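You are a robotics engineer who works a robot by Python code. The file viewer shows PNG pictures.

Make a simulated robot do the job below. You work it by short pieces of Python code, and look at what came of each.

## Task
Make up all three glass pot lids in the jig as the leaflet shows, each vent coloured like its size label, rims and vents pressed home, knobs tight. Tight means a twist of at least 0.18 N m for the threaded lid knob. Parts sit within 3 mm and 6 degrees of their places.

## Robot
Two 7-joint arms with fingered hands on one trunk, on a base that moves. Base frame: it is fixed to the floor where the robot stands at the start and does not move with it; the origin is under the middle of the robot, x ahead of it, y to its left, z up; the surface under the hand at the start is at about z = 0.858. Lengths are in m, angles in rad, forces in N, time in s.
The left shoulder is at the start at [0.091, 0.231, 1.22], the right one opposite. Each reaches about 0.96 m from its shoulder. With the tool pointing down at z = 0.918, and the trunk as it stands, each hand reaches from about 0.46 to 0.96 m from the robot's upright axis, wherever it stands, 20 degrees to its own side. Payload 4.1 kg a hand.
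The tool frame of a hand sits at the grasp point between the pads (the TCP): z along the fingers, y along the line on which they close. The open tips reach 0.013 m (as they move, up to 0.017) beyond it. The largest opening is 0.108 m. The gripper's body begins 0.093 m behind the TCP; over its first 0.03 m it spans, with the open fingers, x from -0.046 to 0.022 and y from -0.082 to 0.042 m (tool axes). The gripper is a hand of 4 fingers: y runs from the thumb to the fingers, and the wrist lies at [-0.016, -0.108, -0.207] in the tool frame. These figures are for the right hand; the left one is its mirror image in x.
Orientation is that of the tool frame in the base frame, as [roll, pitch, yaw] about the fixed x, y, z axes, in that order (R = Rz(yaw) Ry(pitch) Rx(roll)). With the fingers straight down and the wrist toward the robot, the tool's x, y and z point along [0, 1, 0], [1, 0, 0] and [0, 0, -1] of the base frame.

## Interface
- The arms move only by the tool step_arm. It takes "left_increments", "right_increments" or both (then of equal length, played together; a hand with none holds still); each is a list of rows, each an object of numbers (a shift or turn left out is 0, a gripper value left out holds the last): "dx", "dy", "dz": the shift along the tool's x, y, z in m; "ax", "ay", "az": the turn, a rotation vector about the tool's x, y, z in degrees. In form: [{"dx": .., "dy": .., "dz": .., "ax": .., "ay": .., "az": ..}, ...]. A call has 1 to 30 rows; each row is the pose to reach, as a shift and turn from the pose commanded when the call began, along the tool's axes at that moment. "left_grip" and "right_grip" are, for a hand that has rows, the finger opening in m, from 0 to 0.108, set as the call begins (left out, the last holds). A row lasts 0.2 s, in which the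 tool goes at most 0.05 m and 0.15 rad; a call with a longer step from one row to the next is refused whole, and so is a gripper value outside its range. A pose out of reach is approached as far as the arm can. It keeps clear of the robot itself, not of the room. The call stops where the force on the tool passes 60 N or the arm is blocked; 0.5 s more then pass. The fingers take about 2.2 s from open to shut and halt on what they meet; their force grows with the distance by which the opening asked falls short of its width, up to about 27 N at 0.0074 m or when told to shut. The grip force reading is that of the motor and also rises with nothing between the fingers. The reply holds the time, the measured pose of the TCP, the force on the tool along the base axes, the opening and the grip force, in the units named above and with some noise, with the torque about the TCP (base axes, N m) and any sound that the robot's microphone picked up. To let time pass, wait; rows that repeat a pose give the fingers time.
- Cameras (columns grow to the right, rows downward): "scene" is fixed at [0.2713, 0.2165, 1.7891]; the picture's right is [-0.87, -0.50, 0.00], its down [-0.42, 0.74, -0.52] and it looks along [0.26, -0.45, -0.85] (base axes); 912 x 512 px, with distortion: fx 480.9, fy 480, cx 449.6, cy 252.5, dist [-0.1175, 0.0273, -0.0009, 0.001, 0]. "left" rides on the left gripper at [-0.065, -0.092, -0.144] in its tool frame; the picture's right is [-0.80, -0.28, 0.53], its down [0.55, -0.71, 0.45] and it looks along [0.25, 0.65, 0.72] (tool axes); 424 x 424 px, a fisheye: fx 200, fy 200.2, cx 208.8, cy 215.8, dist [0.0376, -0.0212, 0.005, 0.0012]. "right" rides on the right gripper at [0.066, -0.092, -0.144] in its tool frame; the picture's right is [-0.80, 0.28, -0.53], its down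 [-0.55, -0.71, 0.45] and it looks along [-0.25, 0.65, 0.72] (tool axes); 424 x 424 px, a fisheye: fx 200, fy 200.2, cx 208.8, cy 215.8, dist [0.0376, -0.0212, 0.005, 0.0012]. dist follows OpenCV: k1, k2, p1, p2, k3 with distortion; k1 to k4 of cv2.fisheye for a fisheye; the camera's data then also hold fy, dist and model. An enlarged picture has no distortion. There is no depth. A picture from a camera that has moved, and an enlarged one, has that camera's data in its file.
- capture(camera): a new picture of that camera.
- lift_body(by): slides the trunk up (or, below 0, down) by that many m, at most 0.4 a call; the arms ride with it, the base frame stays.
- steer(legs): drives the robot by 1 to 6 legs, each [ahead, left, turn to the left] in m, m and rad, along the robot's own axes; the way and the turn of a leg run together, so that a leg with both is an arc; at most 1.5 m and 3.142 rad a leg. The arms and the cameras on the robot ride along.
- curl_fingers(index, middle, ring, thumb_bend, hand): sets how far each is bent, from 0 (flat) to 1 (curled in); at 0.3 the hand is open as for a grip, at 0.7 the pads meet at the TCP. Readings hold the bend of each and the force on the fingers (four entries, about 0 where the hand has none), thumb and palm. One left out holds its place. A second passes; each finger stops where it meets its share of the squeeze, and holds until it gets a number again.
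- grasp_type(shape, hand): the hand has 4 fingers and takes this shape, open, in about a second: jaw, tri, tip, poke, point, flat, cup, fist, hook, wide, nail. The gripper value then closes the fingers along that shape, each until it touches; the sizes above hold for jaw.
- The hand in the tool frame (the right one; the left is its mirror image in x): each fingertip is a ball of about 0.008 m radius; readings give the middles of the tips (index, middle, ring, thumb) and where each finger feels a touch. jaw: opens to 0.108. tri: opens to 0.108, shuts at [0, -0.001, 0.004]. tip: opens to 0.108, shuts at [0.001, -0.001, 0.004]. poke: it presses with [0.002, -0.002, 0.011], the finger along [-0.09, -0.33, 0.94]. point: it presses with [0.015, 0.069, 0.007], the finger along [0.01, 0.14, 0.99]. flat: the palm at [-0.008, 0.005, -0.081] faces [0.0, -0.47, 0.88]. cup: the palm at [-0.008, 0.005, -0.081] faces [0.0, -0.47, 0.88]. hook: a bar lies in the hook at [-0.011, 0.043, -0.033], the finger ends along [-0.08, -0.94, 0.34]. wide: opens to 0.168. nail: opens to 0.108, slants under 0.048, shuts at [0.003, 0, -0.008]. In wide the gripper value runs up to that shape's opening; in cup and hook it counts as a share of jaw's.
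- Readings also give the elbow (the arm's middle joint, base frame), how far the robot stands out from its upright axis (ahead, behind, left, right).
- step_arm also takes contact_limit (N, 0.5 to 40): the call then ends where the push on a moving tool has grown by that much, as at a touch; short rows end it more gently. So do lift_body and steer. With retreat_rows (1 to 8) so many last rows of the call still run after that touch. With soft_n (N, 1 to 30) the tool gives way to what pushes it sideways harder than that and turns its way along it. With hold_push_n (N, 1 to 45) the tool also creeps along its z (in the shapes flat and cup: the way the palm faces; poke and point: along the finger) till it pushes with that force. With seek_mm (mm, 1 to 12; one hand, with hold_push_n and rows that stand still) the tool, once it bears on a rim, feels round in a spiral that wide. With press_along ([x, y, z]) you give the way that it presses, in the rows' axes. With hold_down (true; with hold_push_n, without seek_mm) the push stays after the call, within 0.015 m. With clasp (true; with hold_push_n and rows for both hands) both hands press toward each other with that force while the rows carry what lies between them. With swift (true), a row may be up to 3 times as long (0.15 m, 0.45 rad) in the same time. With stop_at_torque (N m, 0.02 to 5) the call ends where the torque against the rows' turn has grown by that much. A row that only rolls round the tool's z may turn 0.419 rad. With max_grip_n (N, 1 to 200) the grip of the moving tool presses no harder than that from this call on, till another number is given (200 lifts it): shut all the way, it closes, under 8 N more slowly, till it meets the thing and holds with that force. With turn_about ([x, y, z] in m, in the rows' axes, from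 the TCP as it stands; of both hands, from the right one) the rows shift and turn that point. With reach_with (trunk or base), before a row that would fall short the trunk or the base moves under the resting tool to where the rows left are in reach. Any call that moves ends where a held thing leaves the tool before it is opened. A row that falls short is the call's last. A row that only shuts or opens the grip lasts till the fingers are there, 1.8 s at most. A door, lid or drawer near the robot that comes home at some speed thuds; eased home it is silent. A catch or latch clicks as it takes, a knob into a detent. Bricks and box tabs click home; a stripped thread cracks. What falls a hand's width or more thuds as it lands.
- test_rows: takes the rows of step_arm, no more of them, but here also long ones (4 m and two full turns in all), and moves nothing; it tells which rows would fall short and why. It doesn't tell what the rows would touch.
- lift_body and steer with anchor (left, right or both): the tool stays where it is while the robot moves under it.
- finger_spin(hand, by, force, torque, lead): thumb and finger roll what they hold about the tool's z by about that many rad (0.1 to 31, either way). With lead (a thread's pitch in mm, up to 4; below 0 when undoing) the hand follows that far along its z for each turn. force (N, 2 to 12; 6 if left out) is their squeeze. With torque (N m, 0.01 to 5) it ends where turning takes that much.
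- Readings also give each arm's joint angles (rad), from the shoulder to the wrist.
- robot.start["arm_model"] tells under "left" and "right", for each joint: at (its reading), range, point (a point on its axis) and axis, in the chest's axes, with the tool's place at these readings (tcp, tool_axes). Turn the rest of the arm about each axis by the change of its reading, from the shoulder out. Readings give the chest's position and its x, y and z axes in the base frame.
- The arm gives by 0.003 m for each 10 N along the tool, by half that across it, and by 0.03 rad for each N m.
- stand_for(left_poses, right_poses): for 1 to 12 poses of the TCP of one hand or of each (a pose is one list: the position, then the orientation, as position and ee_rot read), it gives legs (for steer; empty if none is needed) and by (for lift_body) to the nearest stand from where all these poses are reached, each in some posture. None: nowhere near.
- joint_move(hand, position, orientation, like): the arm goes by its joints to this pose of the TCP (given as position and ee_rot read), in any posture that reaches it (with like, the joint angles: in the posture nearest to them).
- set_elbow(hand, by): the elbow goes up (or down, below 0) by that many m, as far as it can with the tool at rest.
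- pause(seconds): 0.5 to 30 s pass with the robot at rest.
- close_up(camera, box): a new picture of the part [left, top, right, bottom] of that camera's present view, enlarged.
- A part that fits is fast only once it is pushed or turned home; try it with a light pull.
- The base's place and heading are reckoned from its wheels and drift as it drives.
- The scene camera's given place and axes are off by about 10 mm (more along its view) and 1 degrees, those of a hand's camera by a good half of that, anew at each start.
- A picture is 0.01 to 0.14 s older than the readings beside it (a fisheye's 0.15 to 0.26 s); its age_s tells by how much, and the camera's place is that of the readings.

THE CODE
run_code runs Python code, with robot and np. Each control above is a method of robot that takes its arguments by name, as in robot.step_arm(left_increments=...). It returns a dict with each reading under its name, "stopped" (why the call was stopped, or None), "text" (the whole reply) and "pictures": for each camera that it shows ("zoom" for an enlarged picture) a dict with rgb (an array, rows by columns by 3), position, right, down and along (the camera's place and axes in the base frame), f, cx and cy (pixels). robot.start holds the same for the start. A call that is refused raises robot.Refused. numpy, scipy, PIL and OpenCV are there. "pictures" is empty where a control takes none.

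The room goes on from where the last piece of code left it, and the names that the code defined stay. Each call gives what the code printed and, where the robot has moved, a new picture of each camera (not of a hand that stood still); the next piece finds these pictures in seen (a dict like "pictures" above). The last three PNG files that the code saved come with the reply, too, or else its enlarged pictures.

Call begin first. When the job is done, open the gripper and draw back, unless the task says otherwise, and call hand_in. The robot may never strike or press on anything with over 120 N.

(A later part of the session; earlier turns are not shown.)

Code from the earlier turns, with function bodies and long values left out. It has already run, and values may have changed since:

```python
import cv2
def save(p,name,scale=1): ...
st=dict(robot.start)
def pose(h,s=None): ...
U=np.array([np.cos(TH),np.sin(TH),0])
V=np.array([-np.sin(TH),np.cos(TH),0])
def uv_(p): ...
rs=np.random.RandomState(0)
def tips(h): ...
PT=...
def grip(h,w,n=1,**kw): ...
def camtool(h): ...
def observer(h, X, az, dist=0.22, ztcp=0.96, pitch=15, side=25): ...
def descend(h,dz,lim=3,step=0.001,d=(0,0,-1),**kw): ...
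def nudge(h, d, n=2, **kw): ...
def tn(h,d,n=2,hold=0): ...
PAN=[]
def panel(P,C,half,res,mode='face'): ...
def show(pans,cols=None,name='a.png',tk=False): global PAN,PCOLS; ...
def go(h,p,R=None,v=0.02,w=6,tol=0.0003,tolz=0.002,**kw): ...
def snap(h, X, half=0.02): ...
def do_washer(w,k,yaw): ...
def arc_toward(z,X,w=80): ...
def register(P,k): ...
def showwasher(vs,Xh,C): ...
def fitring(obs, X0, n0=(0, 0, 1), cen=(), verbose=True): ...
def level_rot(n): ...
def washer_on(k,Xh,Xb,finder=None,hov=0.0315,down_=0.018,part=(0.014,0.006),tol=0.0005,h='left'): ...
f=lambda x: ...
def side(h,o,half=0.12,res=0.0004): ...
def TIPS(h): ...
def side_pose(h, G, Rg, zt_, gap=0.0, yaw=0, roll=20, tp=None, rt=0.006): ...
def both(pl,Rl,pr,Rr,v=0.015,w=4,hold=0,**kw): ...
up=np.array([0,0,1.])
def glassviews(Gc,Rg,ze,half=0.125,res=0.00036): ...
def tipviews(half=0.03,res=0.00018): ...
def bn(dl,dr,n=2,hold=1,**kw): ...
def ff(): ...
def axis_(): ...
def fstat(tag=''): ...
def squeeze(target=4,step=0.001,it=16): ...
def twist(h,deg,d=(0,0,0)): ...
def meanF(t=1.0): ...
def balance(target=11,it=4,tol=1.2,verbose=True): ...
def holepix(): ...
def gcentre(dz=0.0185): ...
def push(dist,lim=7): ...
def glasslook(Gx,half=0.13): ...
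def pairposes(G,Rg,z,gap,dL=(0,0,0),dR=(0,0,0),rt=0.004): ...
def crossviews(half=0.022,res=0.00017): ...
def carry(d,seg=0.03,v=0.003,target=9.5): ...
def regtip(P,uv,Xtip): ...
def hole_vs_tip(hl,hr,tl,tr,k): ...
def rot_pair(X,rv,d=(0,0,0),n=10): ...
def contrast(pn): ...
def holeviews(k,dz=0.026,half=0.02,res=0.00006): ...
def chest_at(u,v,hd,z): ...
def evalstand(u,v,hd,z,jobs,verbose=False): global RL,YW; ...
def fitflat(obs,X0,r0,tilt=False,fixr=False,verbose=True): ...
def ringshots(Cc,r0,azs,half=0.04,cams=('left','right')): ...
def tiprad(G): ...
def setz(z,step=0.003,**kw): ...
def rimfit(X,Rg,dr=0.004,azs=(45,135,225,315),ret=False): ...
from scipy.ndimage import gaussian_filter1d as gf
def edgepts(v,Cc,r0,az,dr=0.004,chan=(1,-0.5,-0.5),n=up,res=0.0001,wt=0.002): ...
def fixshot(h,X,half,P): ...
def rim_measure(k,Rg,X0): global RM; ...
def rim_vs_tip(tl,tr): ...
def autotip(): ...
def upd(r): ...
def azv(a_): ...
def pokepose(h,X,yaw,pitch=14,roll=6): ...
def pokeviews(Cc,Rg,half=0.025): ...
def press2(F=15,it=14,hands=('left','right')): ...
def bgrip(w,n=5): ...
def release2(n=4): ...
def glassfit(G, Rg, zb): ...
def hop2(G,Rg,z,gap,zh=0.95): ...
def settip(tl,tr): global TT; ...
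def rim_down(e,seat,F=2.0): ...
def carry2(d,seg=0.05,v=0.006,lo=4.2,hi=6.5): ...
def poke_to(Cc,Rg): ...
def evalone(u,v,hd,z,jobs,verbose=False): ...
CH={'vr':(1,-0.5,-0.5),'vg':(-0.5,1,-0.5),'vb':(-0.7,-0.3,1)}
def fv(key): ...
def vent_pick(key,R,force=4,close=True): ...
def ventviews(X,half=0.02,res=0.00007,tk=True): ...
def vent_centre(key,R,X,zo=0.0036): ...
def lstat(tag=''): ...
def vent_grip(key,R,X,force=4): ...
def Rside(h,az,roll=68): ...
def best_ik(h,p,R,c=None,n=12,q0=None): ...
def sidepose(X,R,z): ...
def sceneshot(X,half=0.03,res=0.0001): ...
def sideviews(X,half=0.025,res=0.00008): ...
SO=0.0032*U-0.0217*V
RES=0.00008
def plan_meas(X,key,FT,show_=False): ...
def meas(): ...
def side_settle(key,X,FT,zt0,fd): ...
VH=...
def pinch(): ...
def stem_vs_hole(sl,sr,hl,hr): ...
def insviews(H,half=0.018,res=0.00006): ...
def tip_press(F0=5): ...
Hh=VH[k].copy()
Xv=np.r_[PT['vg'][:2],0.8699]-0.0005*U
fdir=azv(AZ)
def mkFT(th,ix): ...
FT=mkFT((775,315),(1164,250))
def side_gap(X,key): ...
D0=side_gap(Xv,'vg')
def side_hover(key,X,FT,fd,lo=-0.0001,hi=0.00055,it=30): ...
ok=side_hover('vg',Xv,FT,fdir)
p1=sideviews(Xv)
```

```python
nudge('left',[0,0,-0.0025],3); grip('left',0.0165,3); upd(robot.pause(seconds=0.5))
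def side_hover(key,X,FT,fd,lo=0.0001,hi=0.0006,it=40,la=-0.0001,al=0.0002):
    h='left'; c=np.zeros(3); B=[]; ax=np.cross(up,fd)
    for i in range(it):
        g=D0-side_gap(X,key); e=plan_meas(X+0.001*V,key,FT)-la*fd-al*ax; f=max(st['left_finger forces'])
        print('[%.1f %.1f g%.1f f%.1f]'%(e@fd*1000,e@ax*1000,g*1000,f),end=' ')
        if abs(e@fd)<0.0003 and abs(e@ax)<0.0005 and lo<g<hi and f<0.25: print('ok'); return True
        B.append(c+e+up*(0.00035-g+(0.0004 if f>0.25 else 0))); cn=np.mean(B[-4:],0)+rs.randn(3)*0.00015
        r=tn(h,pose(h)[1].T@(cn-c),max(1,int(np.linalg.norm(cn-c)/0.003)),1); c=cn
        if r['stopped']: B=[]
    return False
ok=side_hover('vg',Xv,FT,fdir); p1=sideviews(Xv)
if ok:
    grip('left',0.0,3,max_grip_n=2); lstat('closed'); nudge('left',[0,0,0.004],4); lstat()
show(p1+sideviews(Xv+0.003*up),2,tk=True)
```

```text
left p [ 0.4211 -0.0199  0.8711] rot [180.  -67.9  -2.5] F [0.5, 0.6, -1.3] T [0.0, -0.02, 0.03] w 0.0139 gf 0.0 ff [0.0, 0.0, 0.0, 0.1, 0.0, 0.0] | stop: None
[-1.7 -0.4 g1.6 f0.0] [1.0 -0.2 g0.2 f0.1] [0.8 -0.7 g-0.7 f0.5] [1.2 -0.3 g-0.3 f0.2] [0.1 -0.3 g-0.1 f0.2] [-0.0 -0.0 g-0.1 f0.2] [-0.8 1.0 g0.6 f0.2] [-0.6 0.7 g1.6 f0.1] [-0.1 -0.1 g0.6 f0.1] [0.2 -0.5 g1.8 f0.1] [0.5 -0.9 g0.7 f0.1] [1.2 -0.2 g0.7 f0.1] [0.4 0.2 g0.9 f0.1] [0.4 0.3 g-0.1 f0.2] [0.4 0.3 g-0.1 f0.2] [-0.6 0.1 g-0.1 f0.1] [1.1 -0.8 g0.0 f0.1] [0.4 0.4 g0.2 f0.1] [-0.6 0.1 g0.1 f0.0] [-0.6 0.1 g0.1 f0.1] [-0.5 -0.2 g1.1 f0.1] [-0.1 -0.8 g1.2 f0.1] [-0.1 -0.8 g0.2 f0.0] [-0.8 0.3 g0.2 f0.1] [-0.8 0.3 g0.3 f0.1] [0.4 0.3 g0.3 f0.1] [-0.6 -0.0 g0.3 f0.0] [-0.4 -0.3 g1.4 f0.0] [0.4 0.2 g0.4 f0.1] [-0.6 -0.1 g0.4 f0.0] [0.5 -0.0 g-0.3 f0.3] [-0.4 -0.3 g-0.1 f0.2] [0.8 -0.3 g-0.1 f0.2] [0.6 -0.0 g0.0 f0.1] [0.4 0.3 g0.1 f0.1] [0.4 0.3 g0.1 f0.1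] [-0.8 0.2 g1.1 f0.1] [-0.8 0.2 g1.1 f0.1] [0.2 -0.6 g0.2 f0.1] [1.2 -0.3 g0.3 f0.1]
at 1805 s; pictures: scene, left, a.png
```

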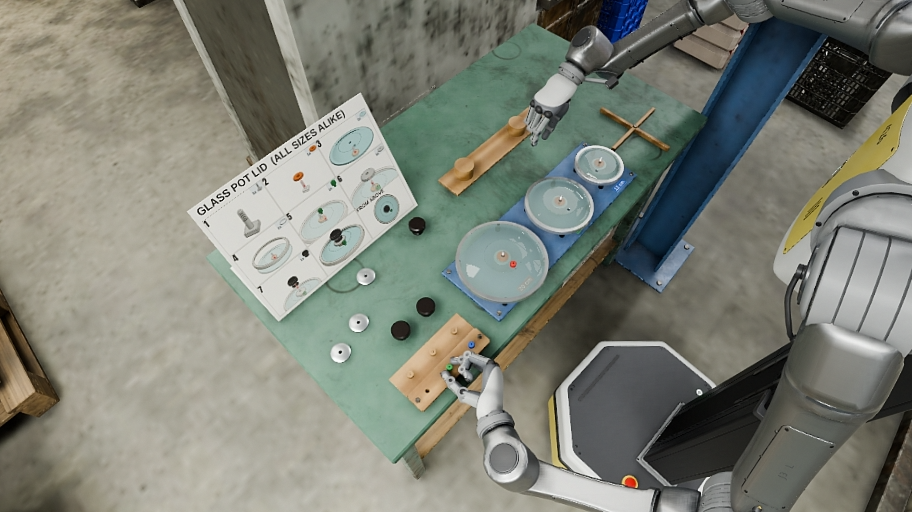

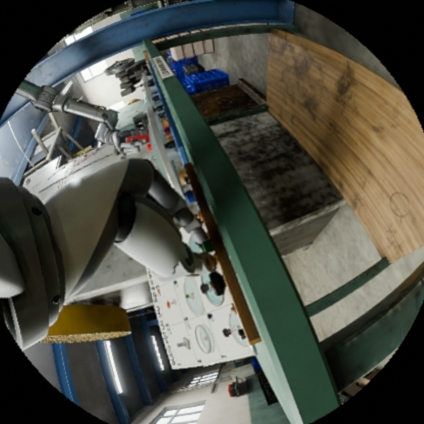

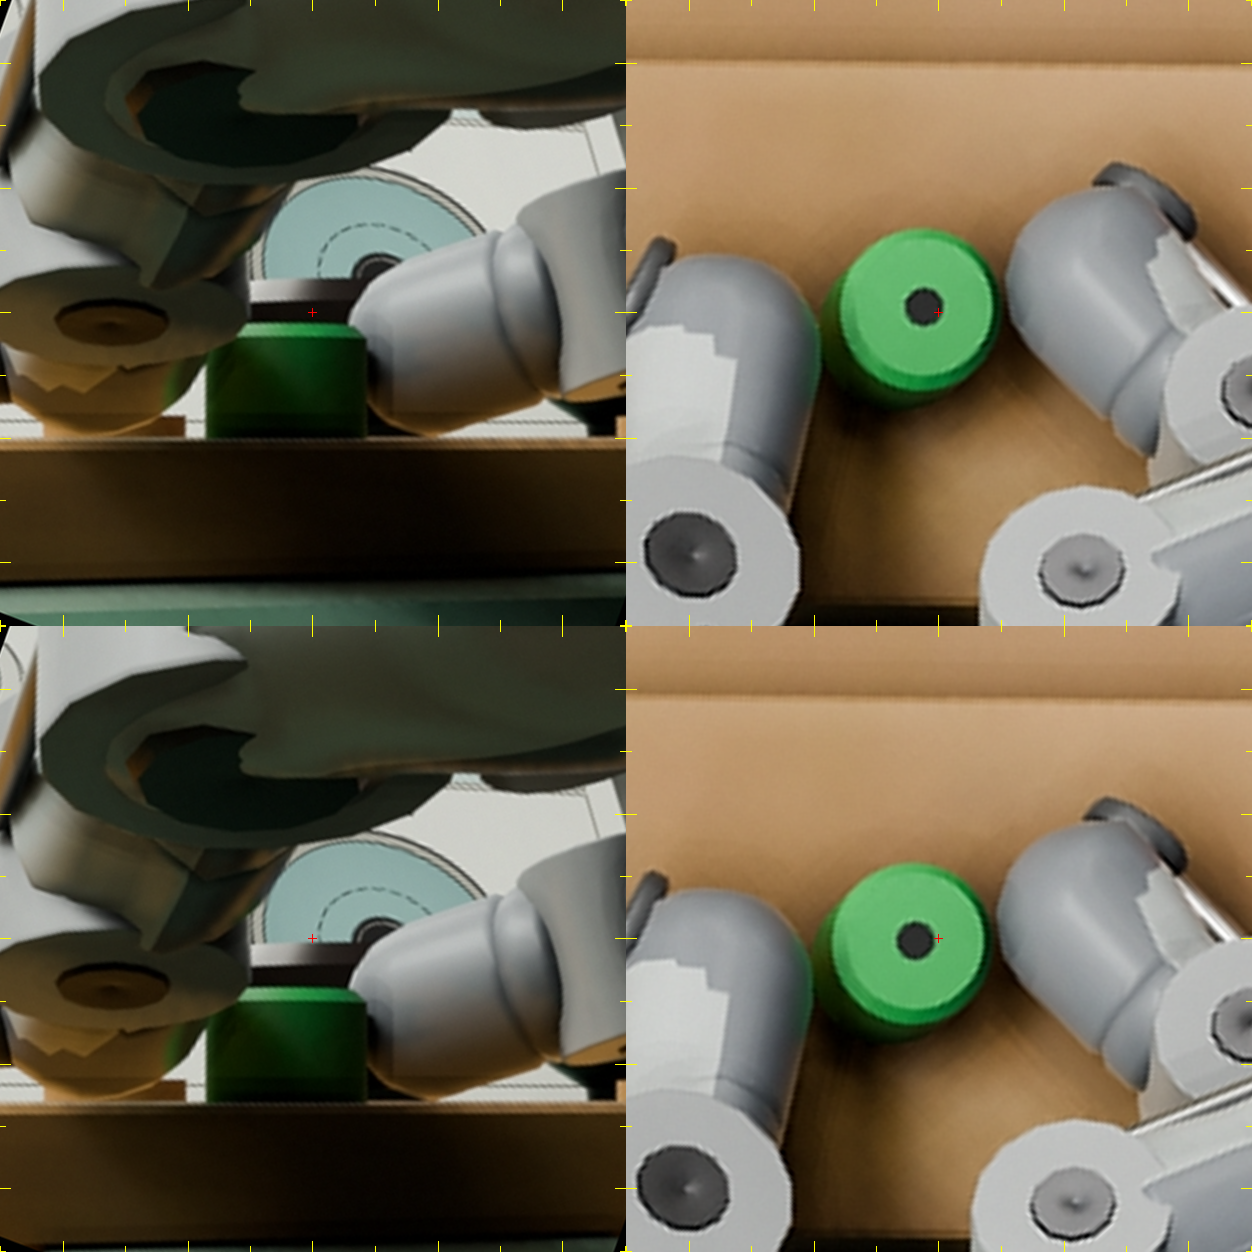

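```python
def side_hover(key,X,FT,fd,lo=0.0001,hi=0.0007,it=30,la=-0.0003,al=0.0004):
    h='left'; c=np.zeros(3); B=[]; ax=np.cross(up,fd)
    for i in range(it):
        g=D0-side_gap(X,key); e=plan_meas(X+0.001*V,key,FT)-la*fd-al*ax; f=max(st['left_finger forces'])
        print('[%.1f %.1f g%.1f f%.1f]'%(e@fd*1000,e@ax*1000,g*1000,f),end=' ')
        if abs(e@fd)<0.00048 and abs(e@ax)<0.0005 and lo<g<hi and f<0.25: print('ok'); return True
        B.append(c+e+up*(0.00035-g+(0.0004 if f>0.25 else 0))); cn=np.mean(B[-4:],0)+rs.randn(3)*0.00015
        r=tn(h,pose(h)[1].T@(cn-c),max(1,int(np.linalg.norm(cn-c)/0.003)),1); c=cn
        if r['stopped']: B=[]
    return False
ok=side_hover('vg',Xv,FT,fdir); p1=sideviews(Xv)
if ok:
    grip('left',0.0,3,max_grip_n=2); lstat('closed'); nudge('left',[0,0,0.004],4); lstat()
show(p1+sideviews(Xv+0.003*up),2,tk=True)
```

```text
[0.3 -0.8 g0.4 f0.1] [-0.4 0.4 g0.4 f0.1] ok
left p [ 0.4205 -0.0208  0.8699] rot [179.7 -67.9  -2.2] F [0.1, 0.1, 0.8] T [-0.02, 0.01, -0.02] w 0.008 gf 1.8 ff [2.9, 0.0, 0.1, 0.1, 2.2, 0.0] | stop: None
closed F [0.6 0.5 0.1] ff [2.7, 2.1] z 0.8699 w 0.008 touch [-0.0018, 0.0054, 0.0051] [-0.0005, -0.0075, 0.0021]
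 F [0.1 0.5 0.3] ff [2.4, 2.5] z 0.8737 w 0.0081 touch [-0.0018, 0.006, 0.0051] [-0.0007, -0.0067, 0.0029]
at 1811 s; pictures: scene, left, a.png
```

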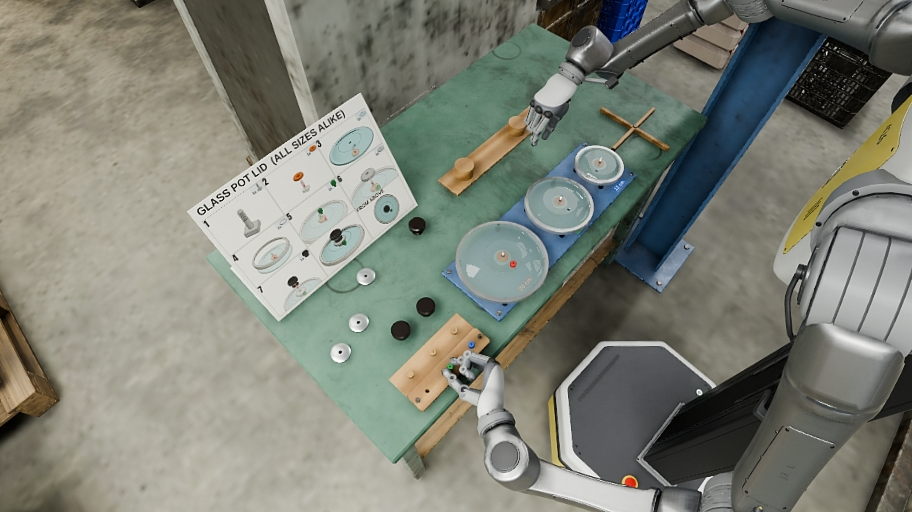

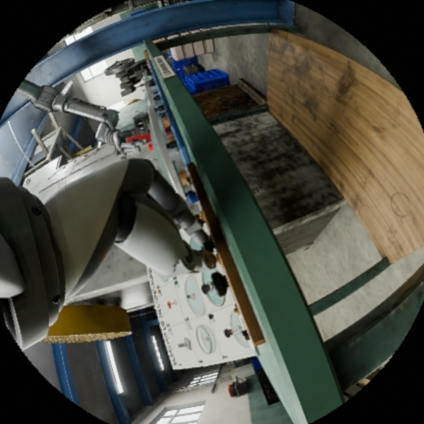

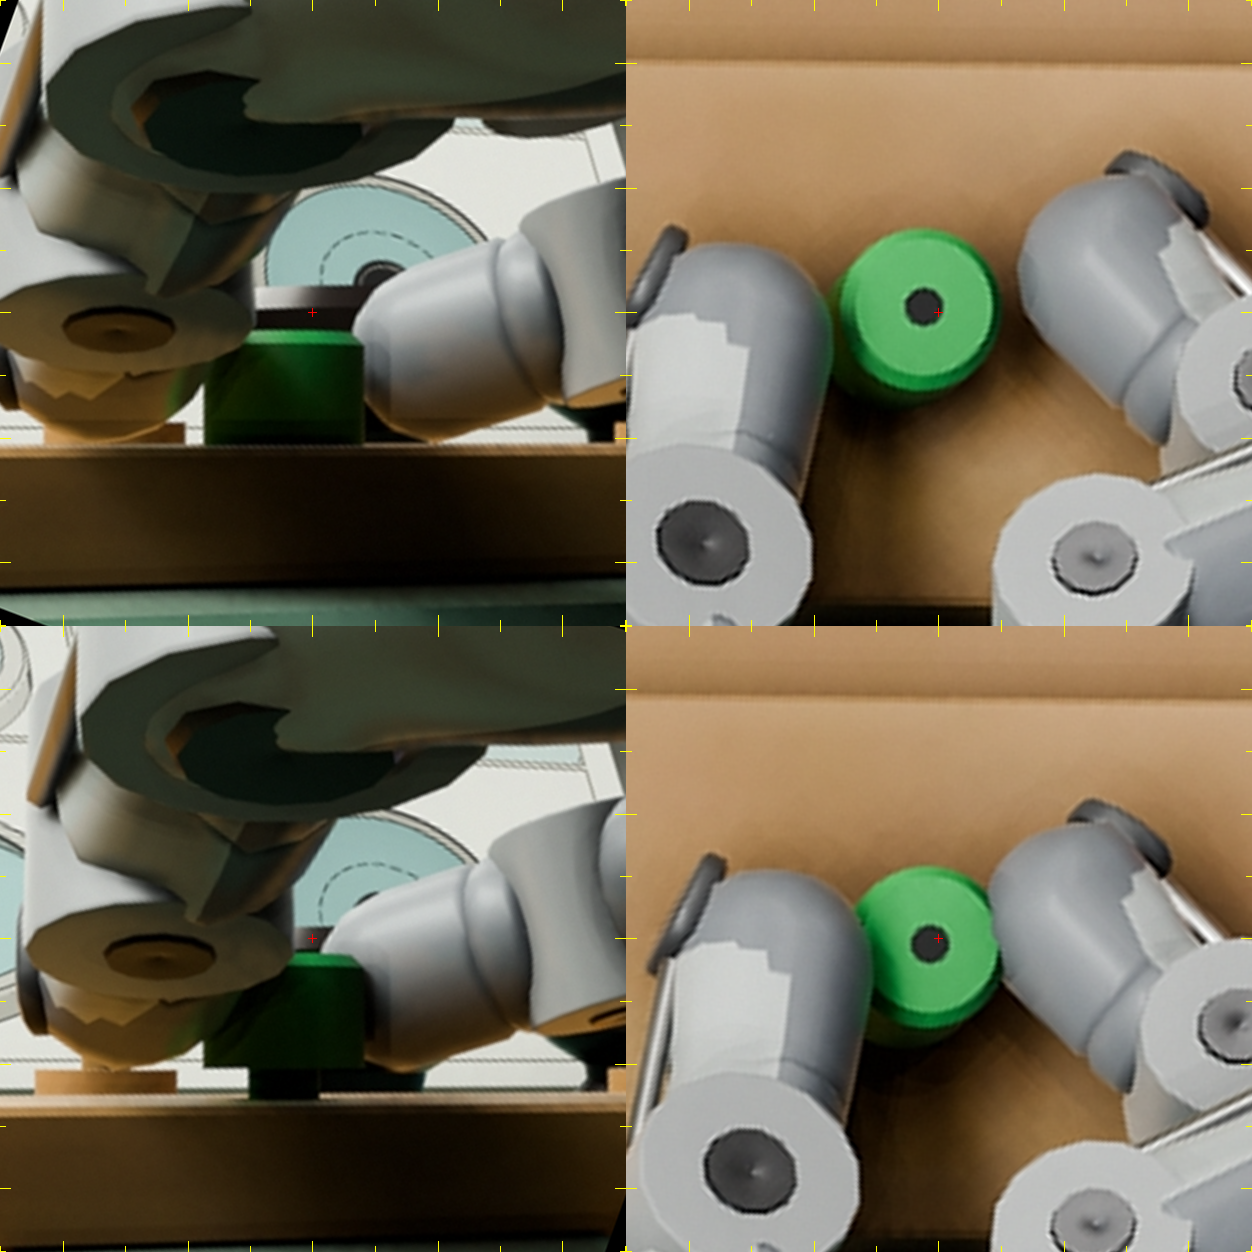

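```python
def vent_carry(Hh,az=-20):
    nudge('left',[0,0,0.012],4)
    go('left',sidepose(pinch(),pose('left')[1],0.947),tol=0,v=0.025)
    R=Rside('left',az,68)
    go('left',sidepose(Hh,R,0.947),R,tol=0,v=0.03,w=5)
    go('left',sidepose(Hh,R,Hh[2]+0.026),R,tol=0,v=0.01); lstat(); print(st['left_joint angles'])
    X=pinch()-0.012*up
    vs=[snap(h,X,0.03) for h in ('left','right')]
    show([panel(vs[0],X,0.03,0.0001,'elev'),panel(vs[1],X,0.03,0.0001)],2,tk=True)
vent_carry(Hh)
```

```text
F [0.1 0.3 0.2] ff [2.3, 2.3] z 0.9252 w 0.0081 touch [-0.0006, 0.0053, 0.0049] [-0.0014, -0.0072, 0.0049]
[-0.136, 0.246, -0.452, 1.655, -1.747, 0.567, 0.447]
at 1819 s; pictures: scene, left, a.png
```

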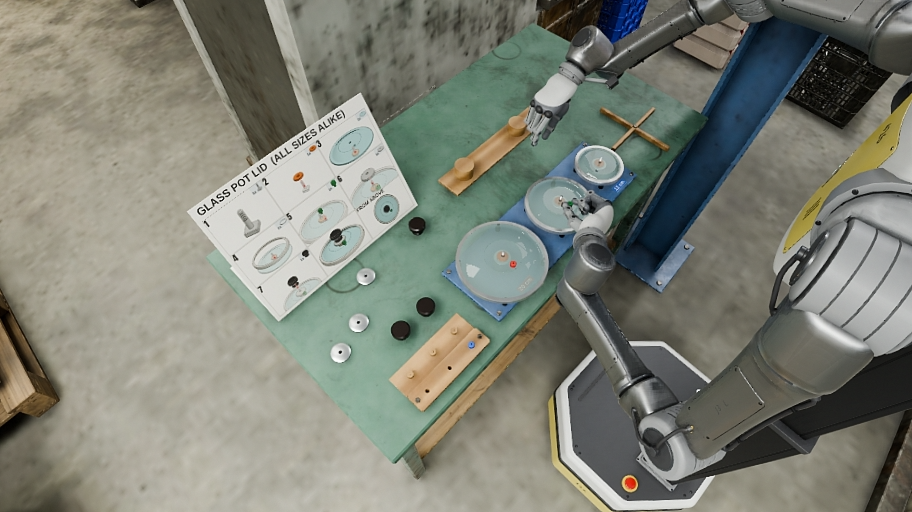

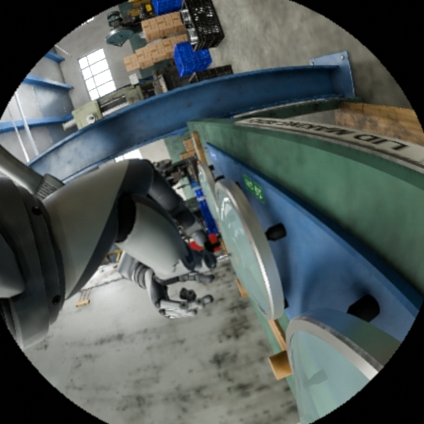

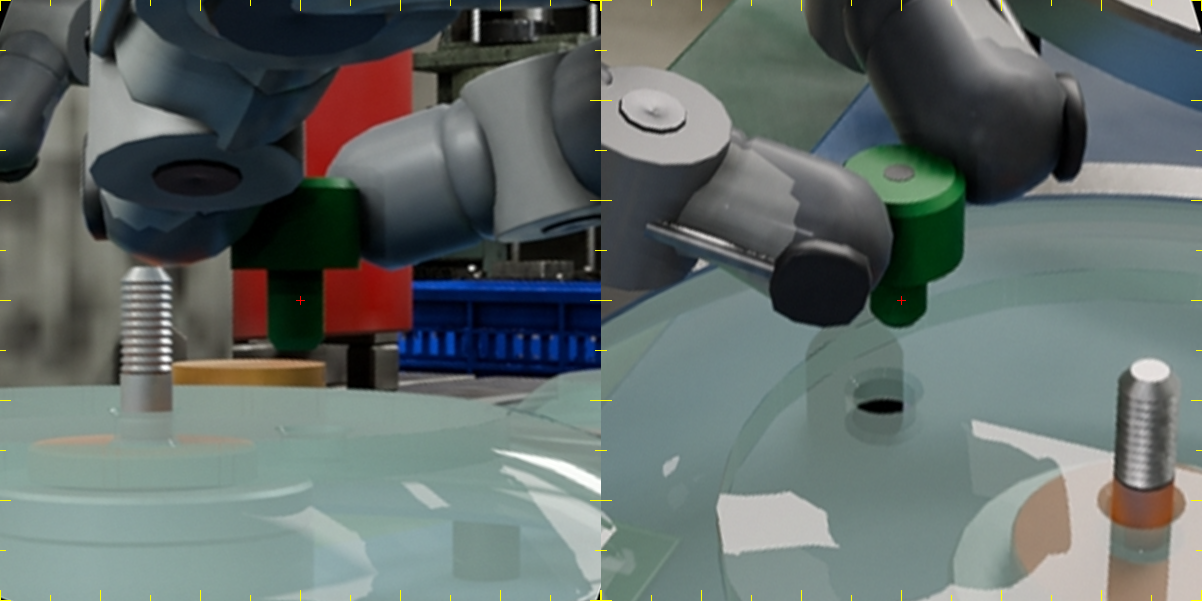

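```python
e,Hh=stem_vs_hole((296,350),(899,316),(310,426),(884,388))
nudge('left',-e+0.002*up,4)
vs=insviews(Hh)
```

```text
tri [ 0.4624 -0.3745  0.9062] miss mm [0.26, 0.26]
tri [ 0.4618 -0.3765  0.8985] miss mm [0.06, 0.06]
stem - hole [0.54 2.04 7.67]
at 1821 s; pictures: scene, left, a.png
```

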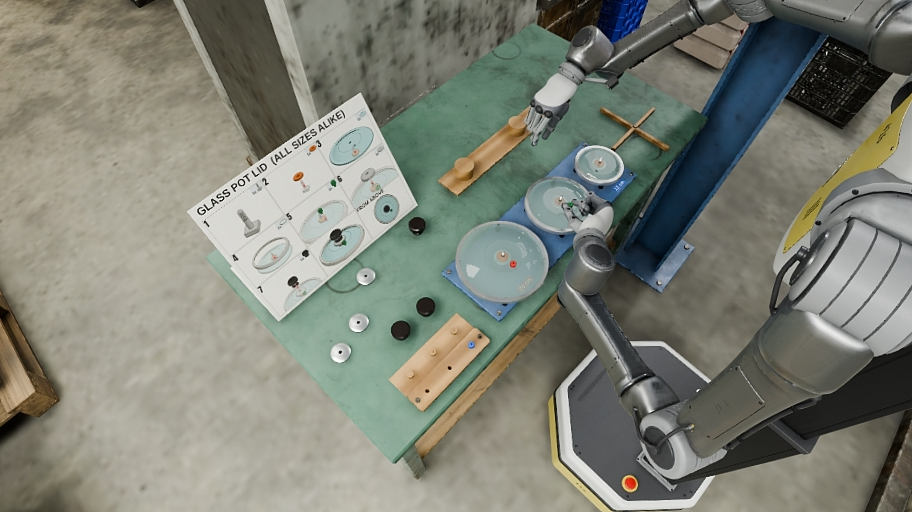

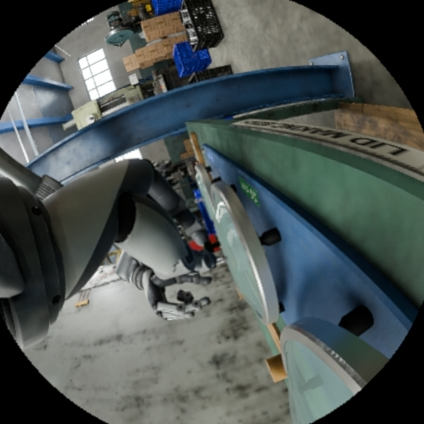

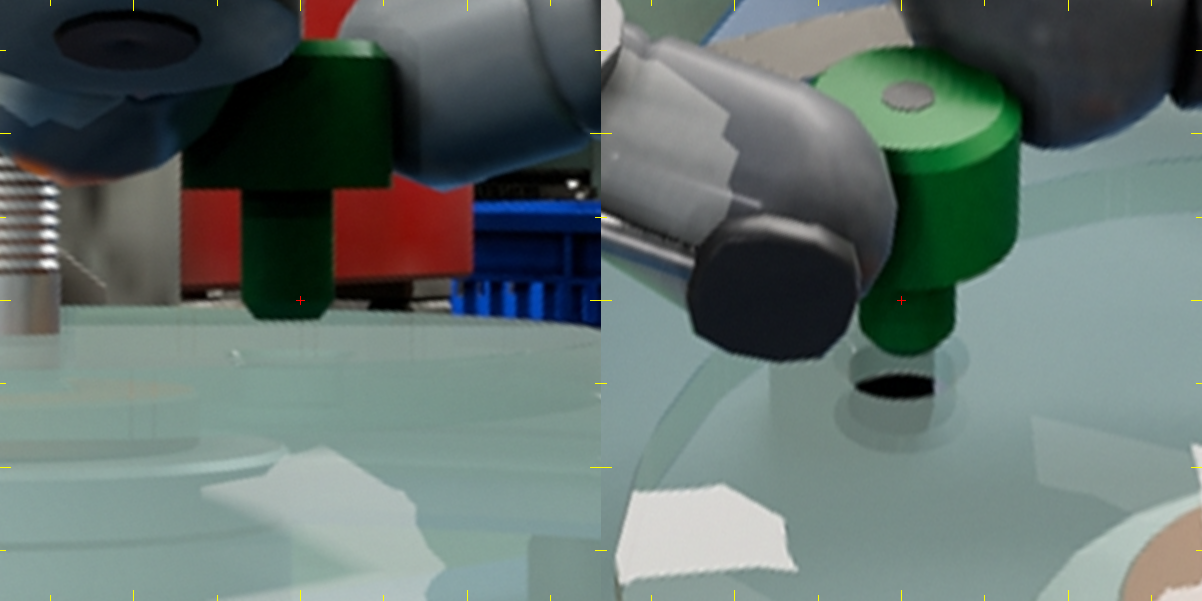

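```python
def vent_down(e):
    st['heard']=None
    nudge('left',np.r_[-e[:2]*0.5,-0.001],1)
    r=descend('left',0.0072,2.5,step=0.001); lstat()
    if r['stopped']: return
    for i in range(6):
        nudge('left',[0,0,-0.0008],1); F=lstat(i)
        if F[2]>3.5 or st['heard']: break
e,Hh=stem_vs_hole((287,320),(908,337),(292,351),(903,359))
vent_down(e)
vs=insviews(Hh)
```

```text
tri [ 0.4631 -0.3776  0.9011] miss mm [0.43, 0.43]
tri [ 0.4627 -0.3775  0.8992] miss mm [0.38, 0.38]
stem - hole [ 0.41 -0.11  1.84]
left p [ 0.3649 -0.471   0.9129] rot [-179.5  -68.   -33.6] F [0.0, 0.3, -0.2] T [-0.02, 0.0, 0.03] w 0.0081 gf 2.0 ff [2.3, 0.1, 0.0, 0.0, 2.5, 0.0] | stop: None
   moved [-0.5 -1.  -5.7]
 F [-0.2 -0.   0.1] ff [2.3, 2.5] z 0.9129 w 0.0081 touch [-0.002, 0.005, 0.0051] [-0.0011, -0.0078, 0.0045]
0 F [-0.2  0.3  0.3] ff [2.3, 2.3] z 0.9112 w 0.0081 touch [-0.0007, 0.0047, 0.0044] [-0.0011, -0.007, 0.0039]
1 F [ 0.2  0.2 -0. ] ff [2.3, 2.4] z 0.9095 w 0.0081 touch [-0.0012, 0.0044, 0.0053] [-0.0012, -0.0074, 0.0041]
  ** heard: snap at 1827.1
2 F [ 2.5 -0.1 -1.4] ff [2.8, 2.7] z 0.9095 w 0.0081 touch [-0.0018, 0.0057, 0.0046] [-0.0009, -0.0081, 0.0033]
at 1828 s; pictures: scene, left, a.png
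```

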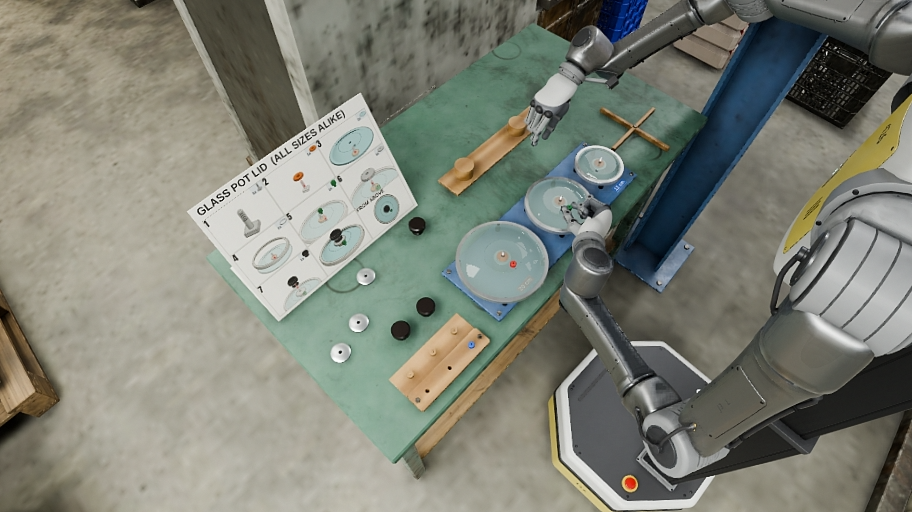

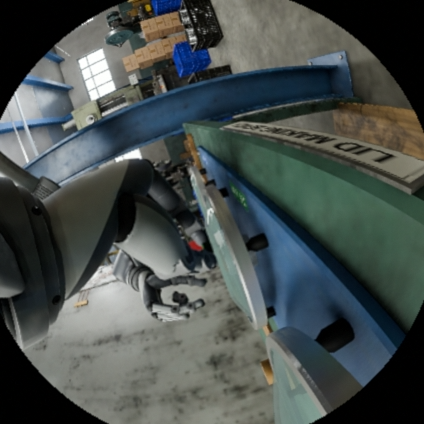

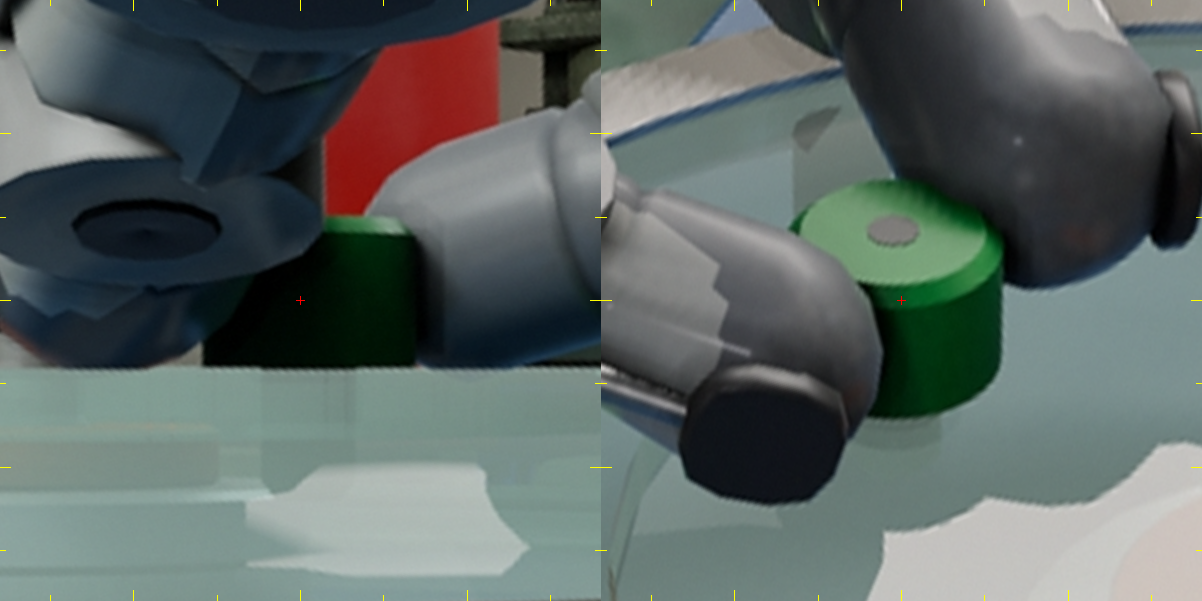

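```python
def vent_finish():
    nudge('left',[0,0,0.0012],1); grip('left',0.019,3); nudge('left',[0,0,0.0005],1); nudge('left',[0,0,0.017],4)
    grip('left',0.004,3); upd(robot.pause(seconds=0.5))
    X=Hh+0.009*up; nudge('left',X+0.0095*up-0.0015*U-tips('left')[0],4)
    return tip_press()
q=vent_finish(); insviews(Hh); q2=list(PAN); show(q+q2,2,name='b.png')
go('left',sidepose(pinch(),pose('left')[1],0.947),tol=0,v=0.02,grip=0.02)
k='P12'; Hh=VH[k].copy()
p,R_=observer('right',Hh,112,dist=0.23,ztcp=0.95); go('right',p,R_,tol=0,v=0.04,w=7)
Xv=np.r_[PT['vb'][:2],0.8699]-0.0012*U+0.001*V; AZ=-40; Rs=Rside('left',AZ,61); fdir=azv(AZ)
go('left',sidepose(Xv,Rs,0.947),Rs,tol=0,v=0.03,w=5); print(st['left_joint angles'])
go('left',sidepose(Xv,Rs,0.890),Rs,tol=0,v=0.01,contact_limit=3); grip('left',0.0165,3)
go('left',sidepose(Xv,Rs,0.878),Rs,tol=0,v=0.003,contact_limit=2)
print('camera',uv_(pose('left')[0]+pose('left')[1]@camtool('left')[0]))
z=robot.close_up(camera='scene',box=[380,300,520,420])['pictures']['zoom']; save(z['rgb'],'c.png')
show(sideviews(Xv,0.025,RES),2,tk=True)
```

```text
left p [ 0.366  -0.4711  0.9097] rot [-179.5  -68.   -33.6] F [0.4, 0.8, 0.5] T [-0.02, -0.02, 0.01] w 0.0182 gf 0.0 ff [0.2, 0.0, 0.0, 0.0, 0.0, 0.0] | stop: None
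left p [ 0.366  -0.4721  0.9283] rot [-179.6  -68.1  -33.4] F [0.2, 0.5, -0.2] T [-0.02, 0.02, -0.02] w 0.0049 gf 0.1 ff [0.0, 0.0, 0.1, 0.0, 0.0, 0.1] | stop: None
[-0.2  0.   0.4] [-0.2  0.1  0.6] [-0.2 -0.1  1.6] [-0.6 -0.8  2.9] [-0.8  1.3  5.1] 
[-0.213, 0.843, -0.073, 1.34, -1.028, 1.401, -0.054]
left p [ 0.4022 -0.0825  0.8926] rot [179.6 -60.7 -52.2] F [-0.6, 0.1, 1.0] T [0.01, -0.02, -0.01] w 0.019 gf 0.1 ff [0.0, 0.0, 0.0, 0.0, 0.1, 0.1] | stop: None
camera [0.3533 0.198  0.8915]
at 1855 s; pictures: scene, right, left, b.png, c.png, a.png
```

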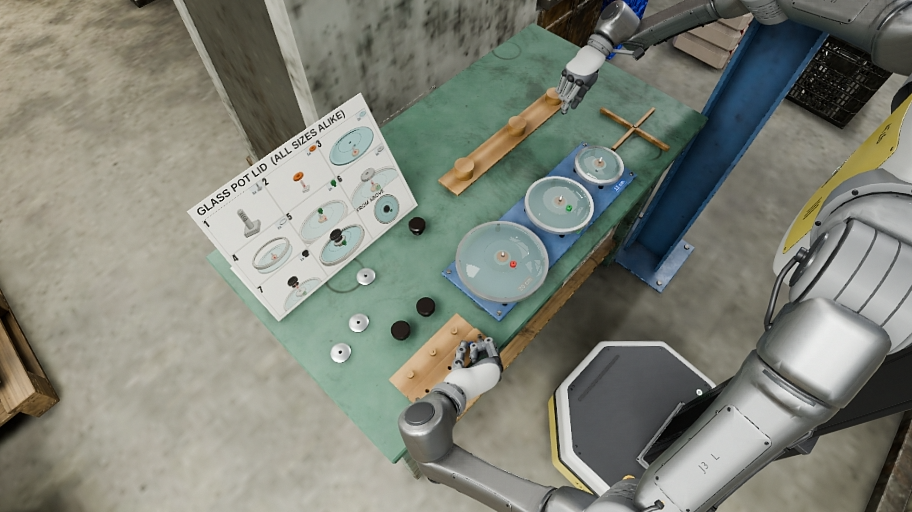

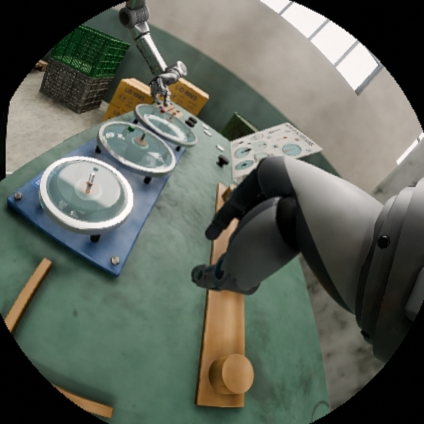

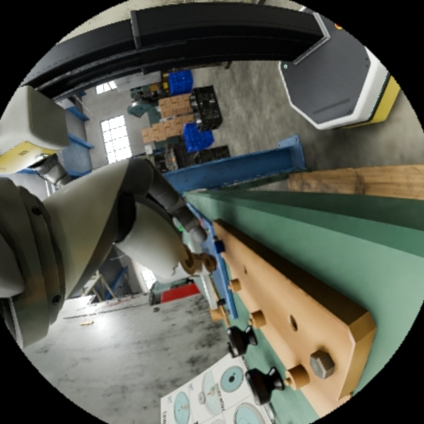

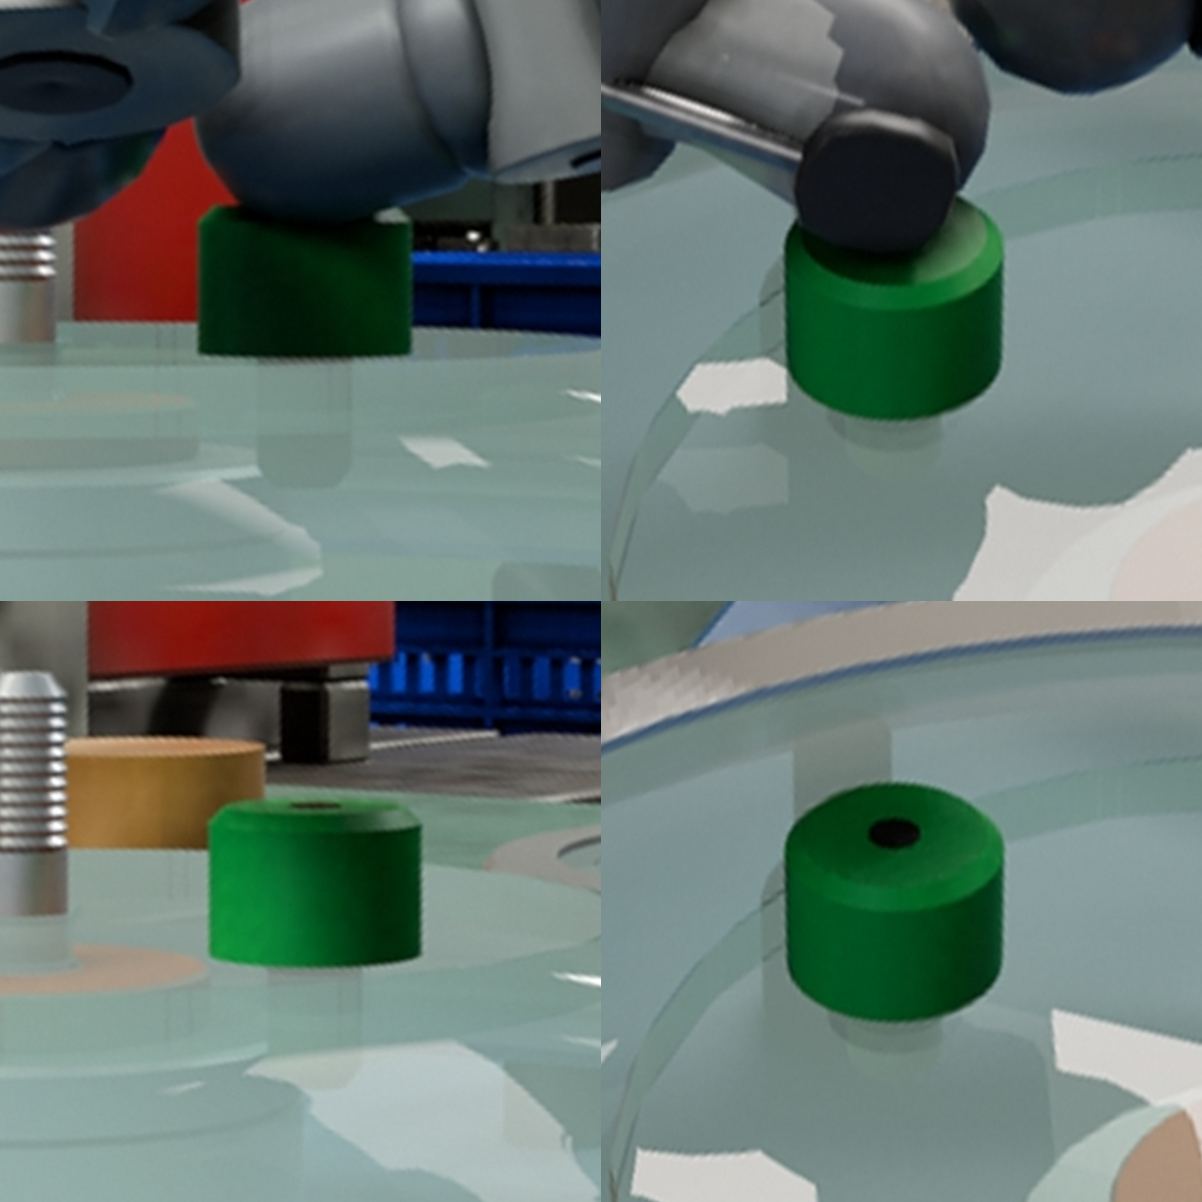

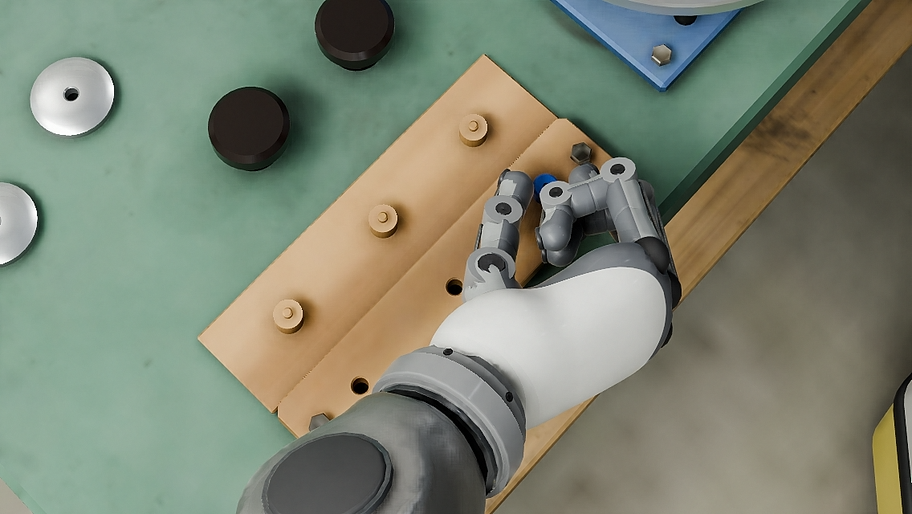

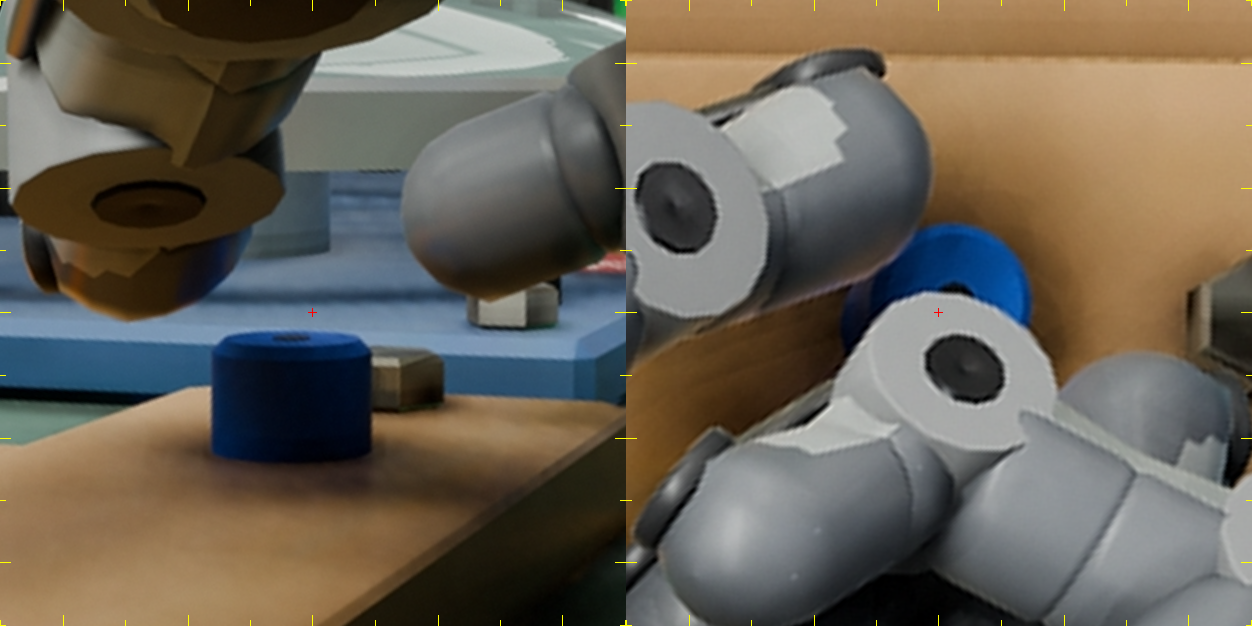

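```python
im=PAN[1]['im']; TH_T=im[60:270,130:310].copy(); TH_O=np.array([838-626-130,168-60]); SPOT=np.array([952-626,303.]); HALF=np.array([1147-838,445-168])/2; PAR=np.array([-8.2,6.3]); XS=Xv.copy()
def plan_meas(X,key,FT,show_=False):
    im=sceneshot(XS+SO,0.025,RES)['im']; m=cv2.matchTemplate(im,TH_T,cv2.TM_CCOEFF_NORMED); y,x=np.unravel_index(m.argmax(),m.shape)
    e=SPOT+PAR-(np.array([x,y])+TH_O+HALF)
    if show_: print(m.max(),x,y)
    return (-e[0]*V-e[1]*U)*RES
def side_gap(X,key):
    v=snap('left',X,0.02); pn=panel(v,X-0.010*up,0.012,RES,'elev'); im=pn['im'].astype(np.float32); n=pn['n']
    s=(im@np.array(CH[key],np.float32))/(im.sum(2)+30)
    col=s[:,n//2-45:n//2+5].mean(1); i0=n//2-50; d=gf(col,1.5,order=1)[i0:n//2+70]; y=i0+d.argmin()
    return X[2]-0.010-(y-(n-1)/2)*RES-v['tcp'][2]
nudge('left',[0,0,-0.004],2); upd(robot.pause(seconds=0.5))
e=plan_meas(Xv,'vb',None,True); print(uv_(e)*1000)
nudge('left',e*0.5-0.0035*up,3); upd(robot.pause(seconds=0.5))
for i in range(9):
    e=plan_meas(Xv,'vb',None); D=side_gap(Xv,'vb'); f=st['left_finger forces']; print(i,(uv_(e)*1000).round(1),round(D*1000,2),f,st['left_gripper_width'])
    if max(f)>0.25: break
    nudge('left',e*0.6-0.0006*up,1); upd(robot.pause(seconds=0.5))
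show(sideviews(Xv,0.025,RES),2,tk=True)
```

```text
0.99254286 120 68
[0.416 3.096 0.   ]
0 [1.8 1.  0. ] -14.71 [0.0, 0.0, 0.1, 0.0, 0.0, 0.1] 0.0192
1 [0.7 0.3 0. ] -13.8 [0.1, 0.0, 0.1, 0.0, 0.1, 0.1] 0.0192
2 [0.3 0.5 0. ] -13.82 [0.0, 0.1, 0.0, 0.0, 0.0, 0.0] 0.0192
3 [ 0.6 -0.2  0. ] -12.69 [0.1, 0.1, 0.0, 0.0, 0.0, 0.1] 0.0192
4 [ 0.3 -0.1  0. ] -12.64 [0.0, 0.1, 0.1, 0.0, 0.1, 0.0] 0.0192
5 [ 0.3 -0.1  0. ] -11.49 [0.0, 0.1, 0.1, 0.0, 0.0, 0.0] 0.0192
6 [ 1.5 -0.   0. ] -10.65 [0.6, 0.0, 0.1, 0.0, 0.0, 0.0] 0.0154
at 1867 s; pictures: scene, left, a.png
```

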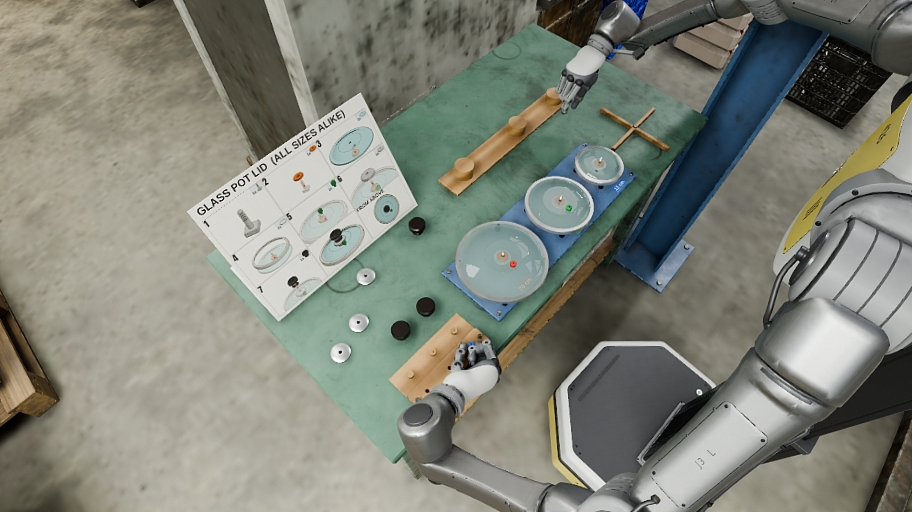

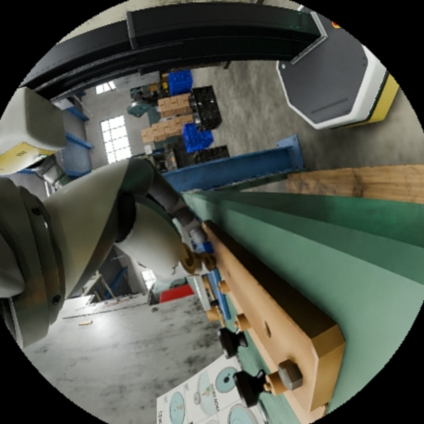

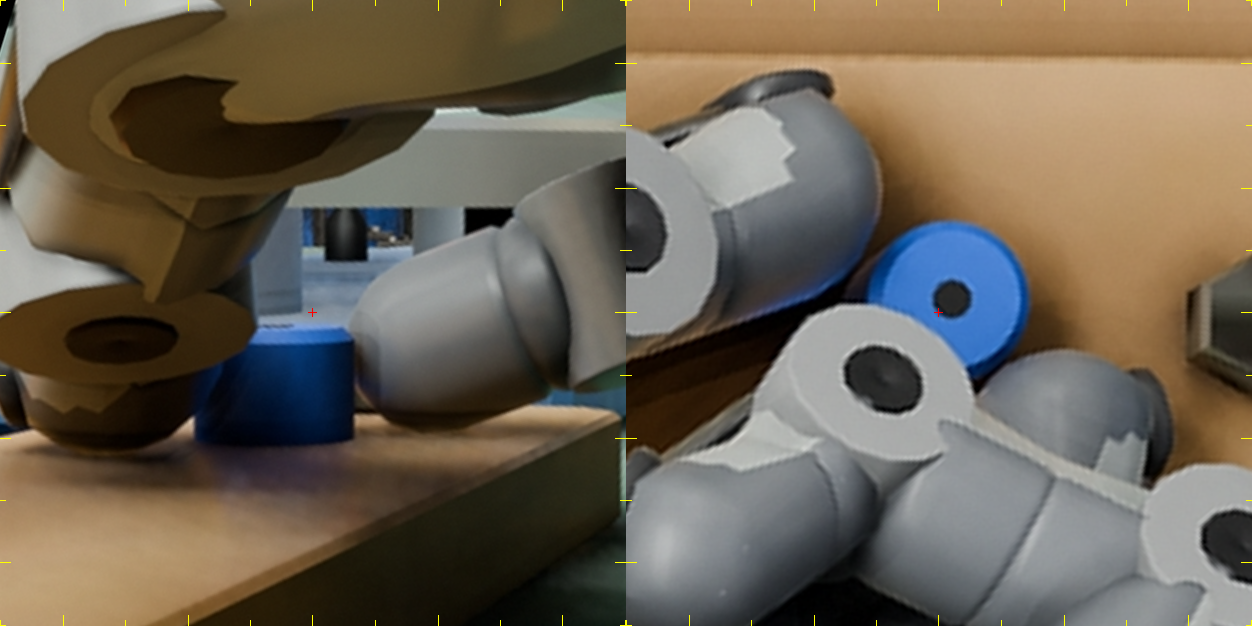

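```python
print(pose('left'),Xv,uv_(Xv),D0 if 'D0' in globals() else None,SPOT,HALF)
```

```text
(array([ 0.4071, -0.0792,  0.8708]), array([[ 0.2899, -0.7951,  0.5328],
       [-0.3838, -0.6065, -0.6963],
       [ 0.8767, -0.0027, -0.481 ]])) [ 0.407  -0.0826  0.8699] [0.4153 0.0089 0.8699] -0.00044506222504614446 [326. 303.] [154.5 138.5]
at 1867 s; pictures: none, as the robot has not moved
```

```python
show(sideviews(Xv),2,tk=True); print(st['left_gripper_width'],st['left_finger forces'],st['left_fingertips'],uv_(pinch()),uv_(Xv),uv_(XS),PAR,RES,TH_O,TH_T.shape); print(side_gap(Xv,'vb'))
```

```text
0.0157 [0.6, 0.1, 0.0, 0.0, 0.1, 0.0] [[-0.0011, 0.0137, 0.0036], [0.0086, -0.0039, -0.0545], [0.027, -0.0072, -0.0631], [-0.0004, -0.0147, 0.0031]] [0.4177 0.0108 0.8681] [0.4153 0.0089 0.8699] [0.4153 0.0089 0.8699] [-8.2  6.3] 8e-05 [ 82 108] (210, 180, 3)
-0.01064811135985011
at 1868 s; pictures: scene, a.png
```

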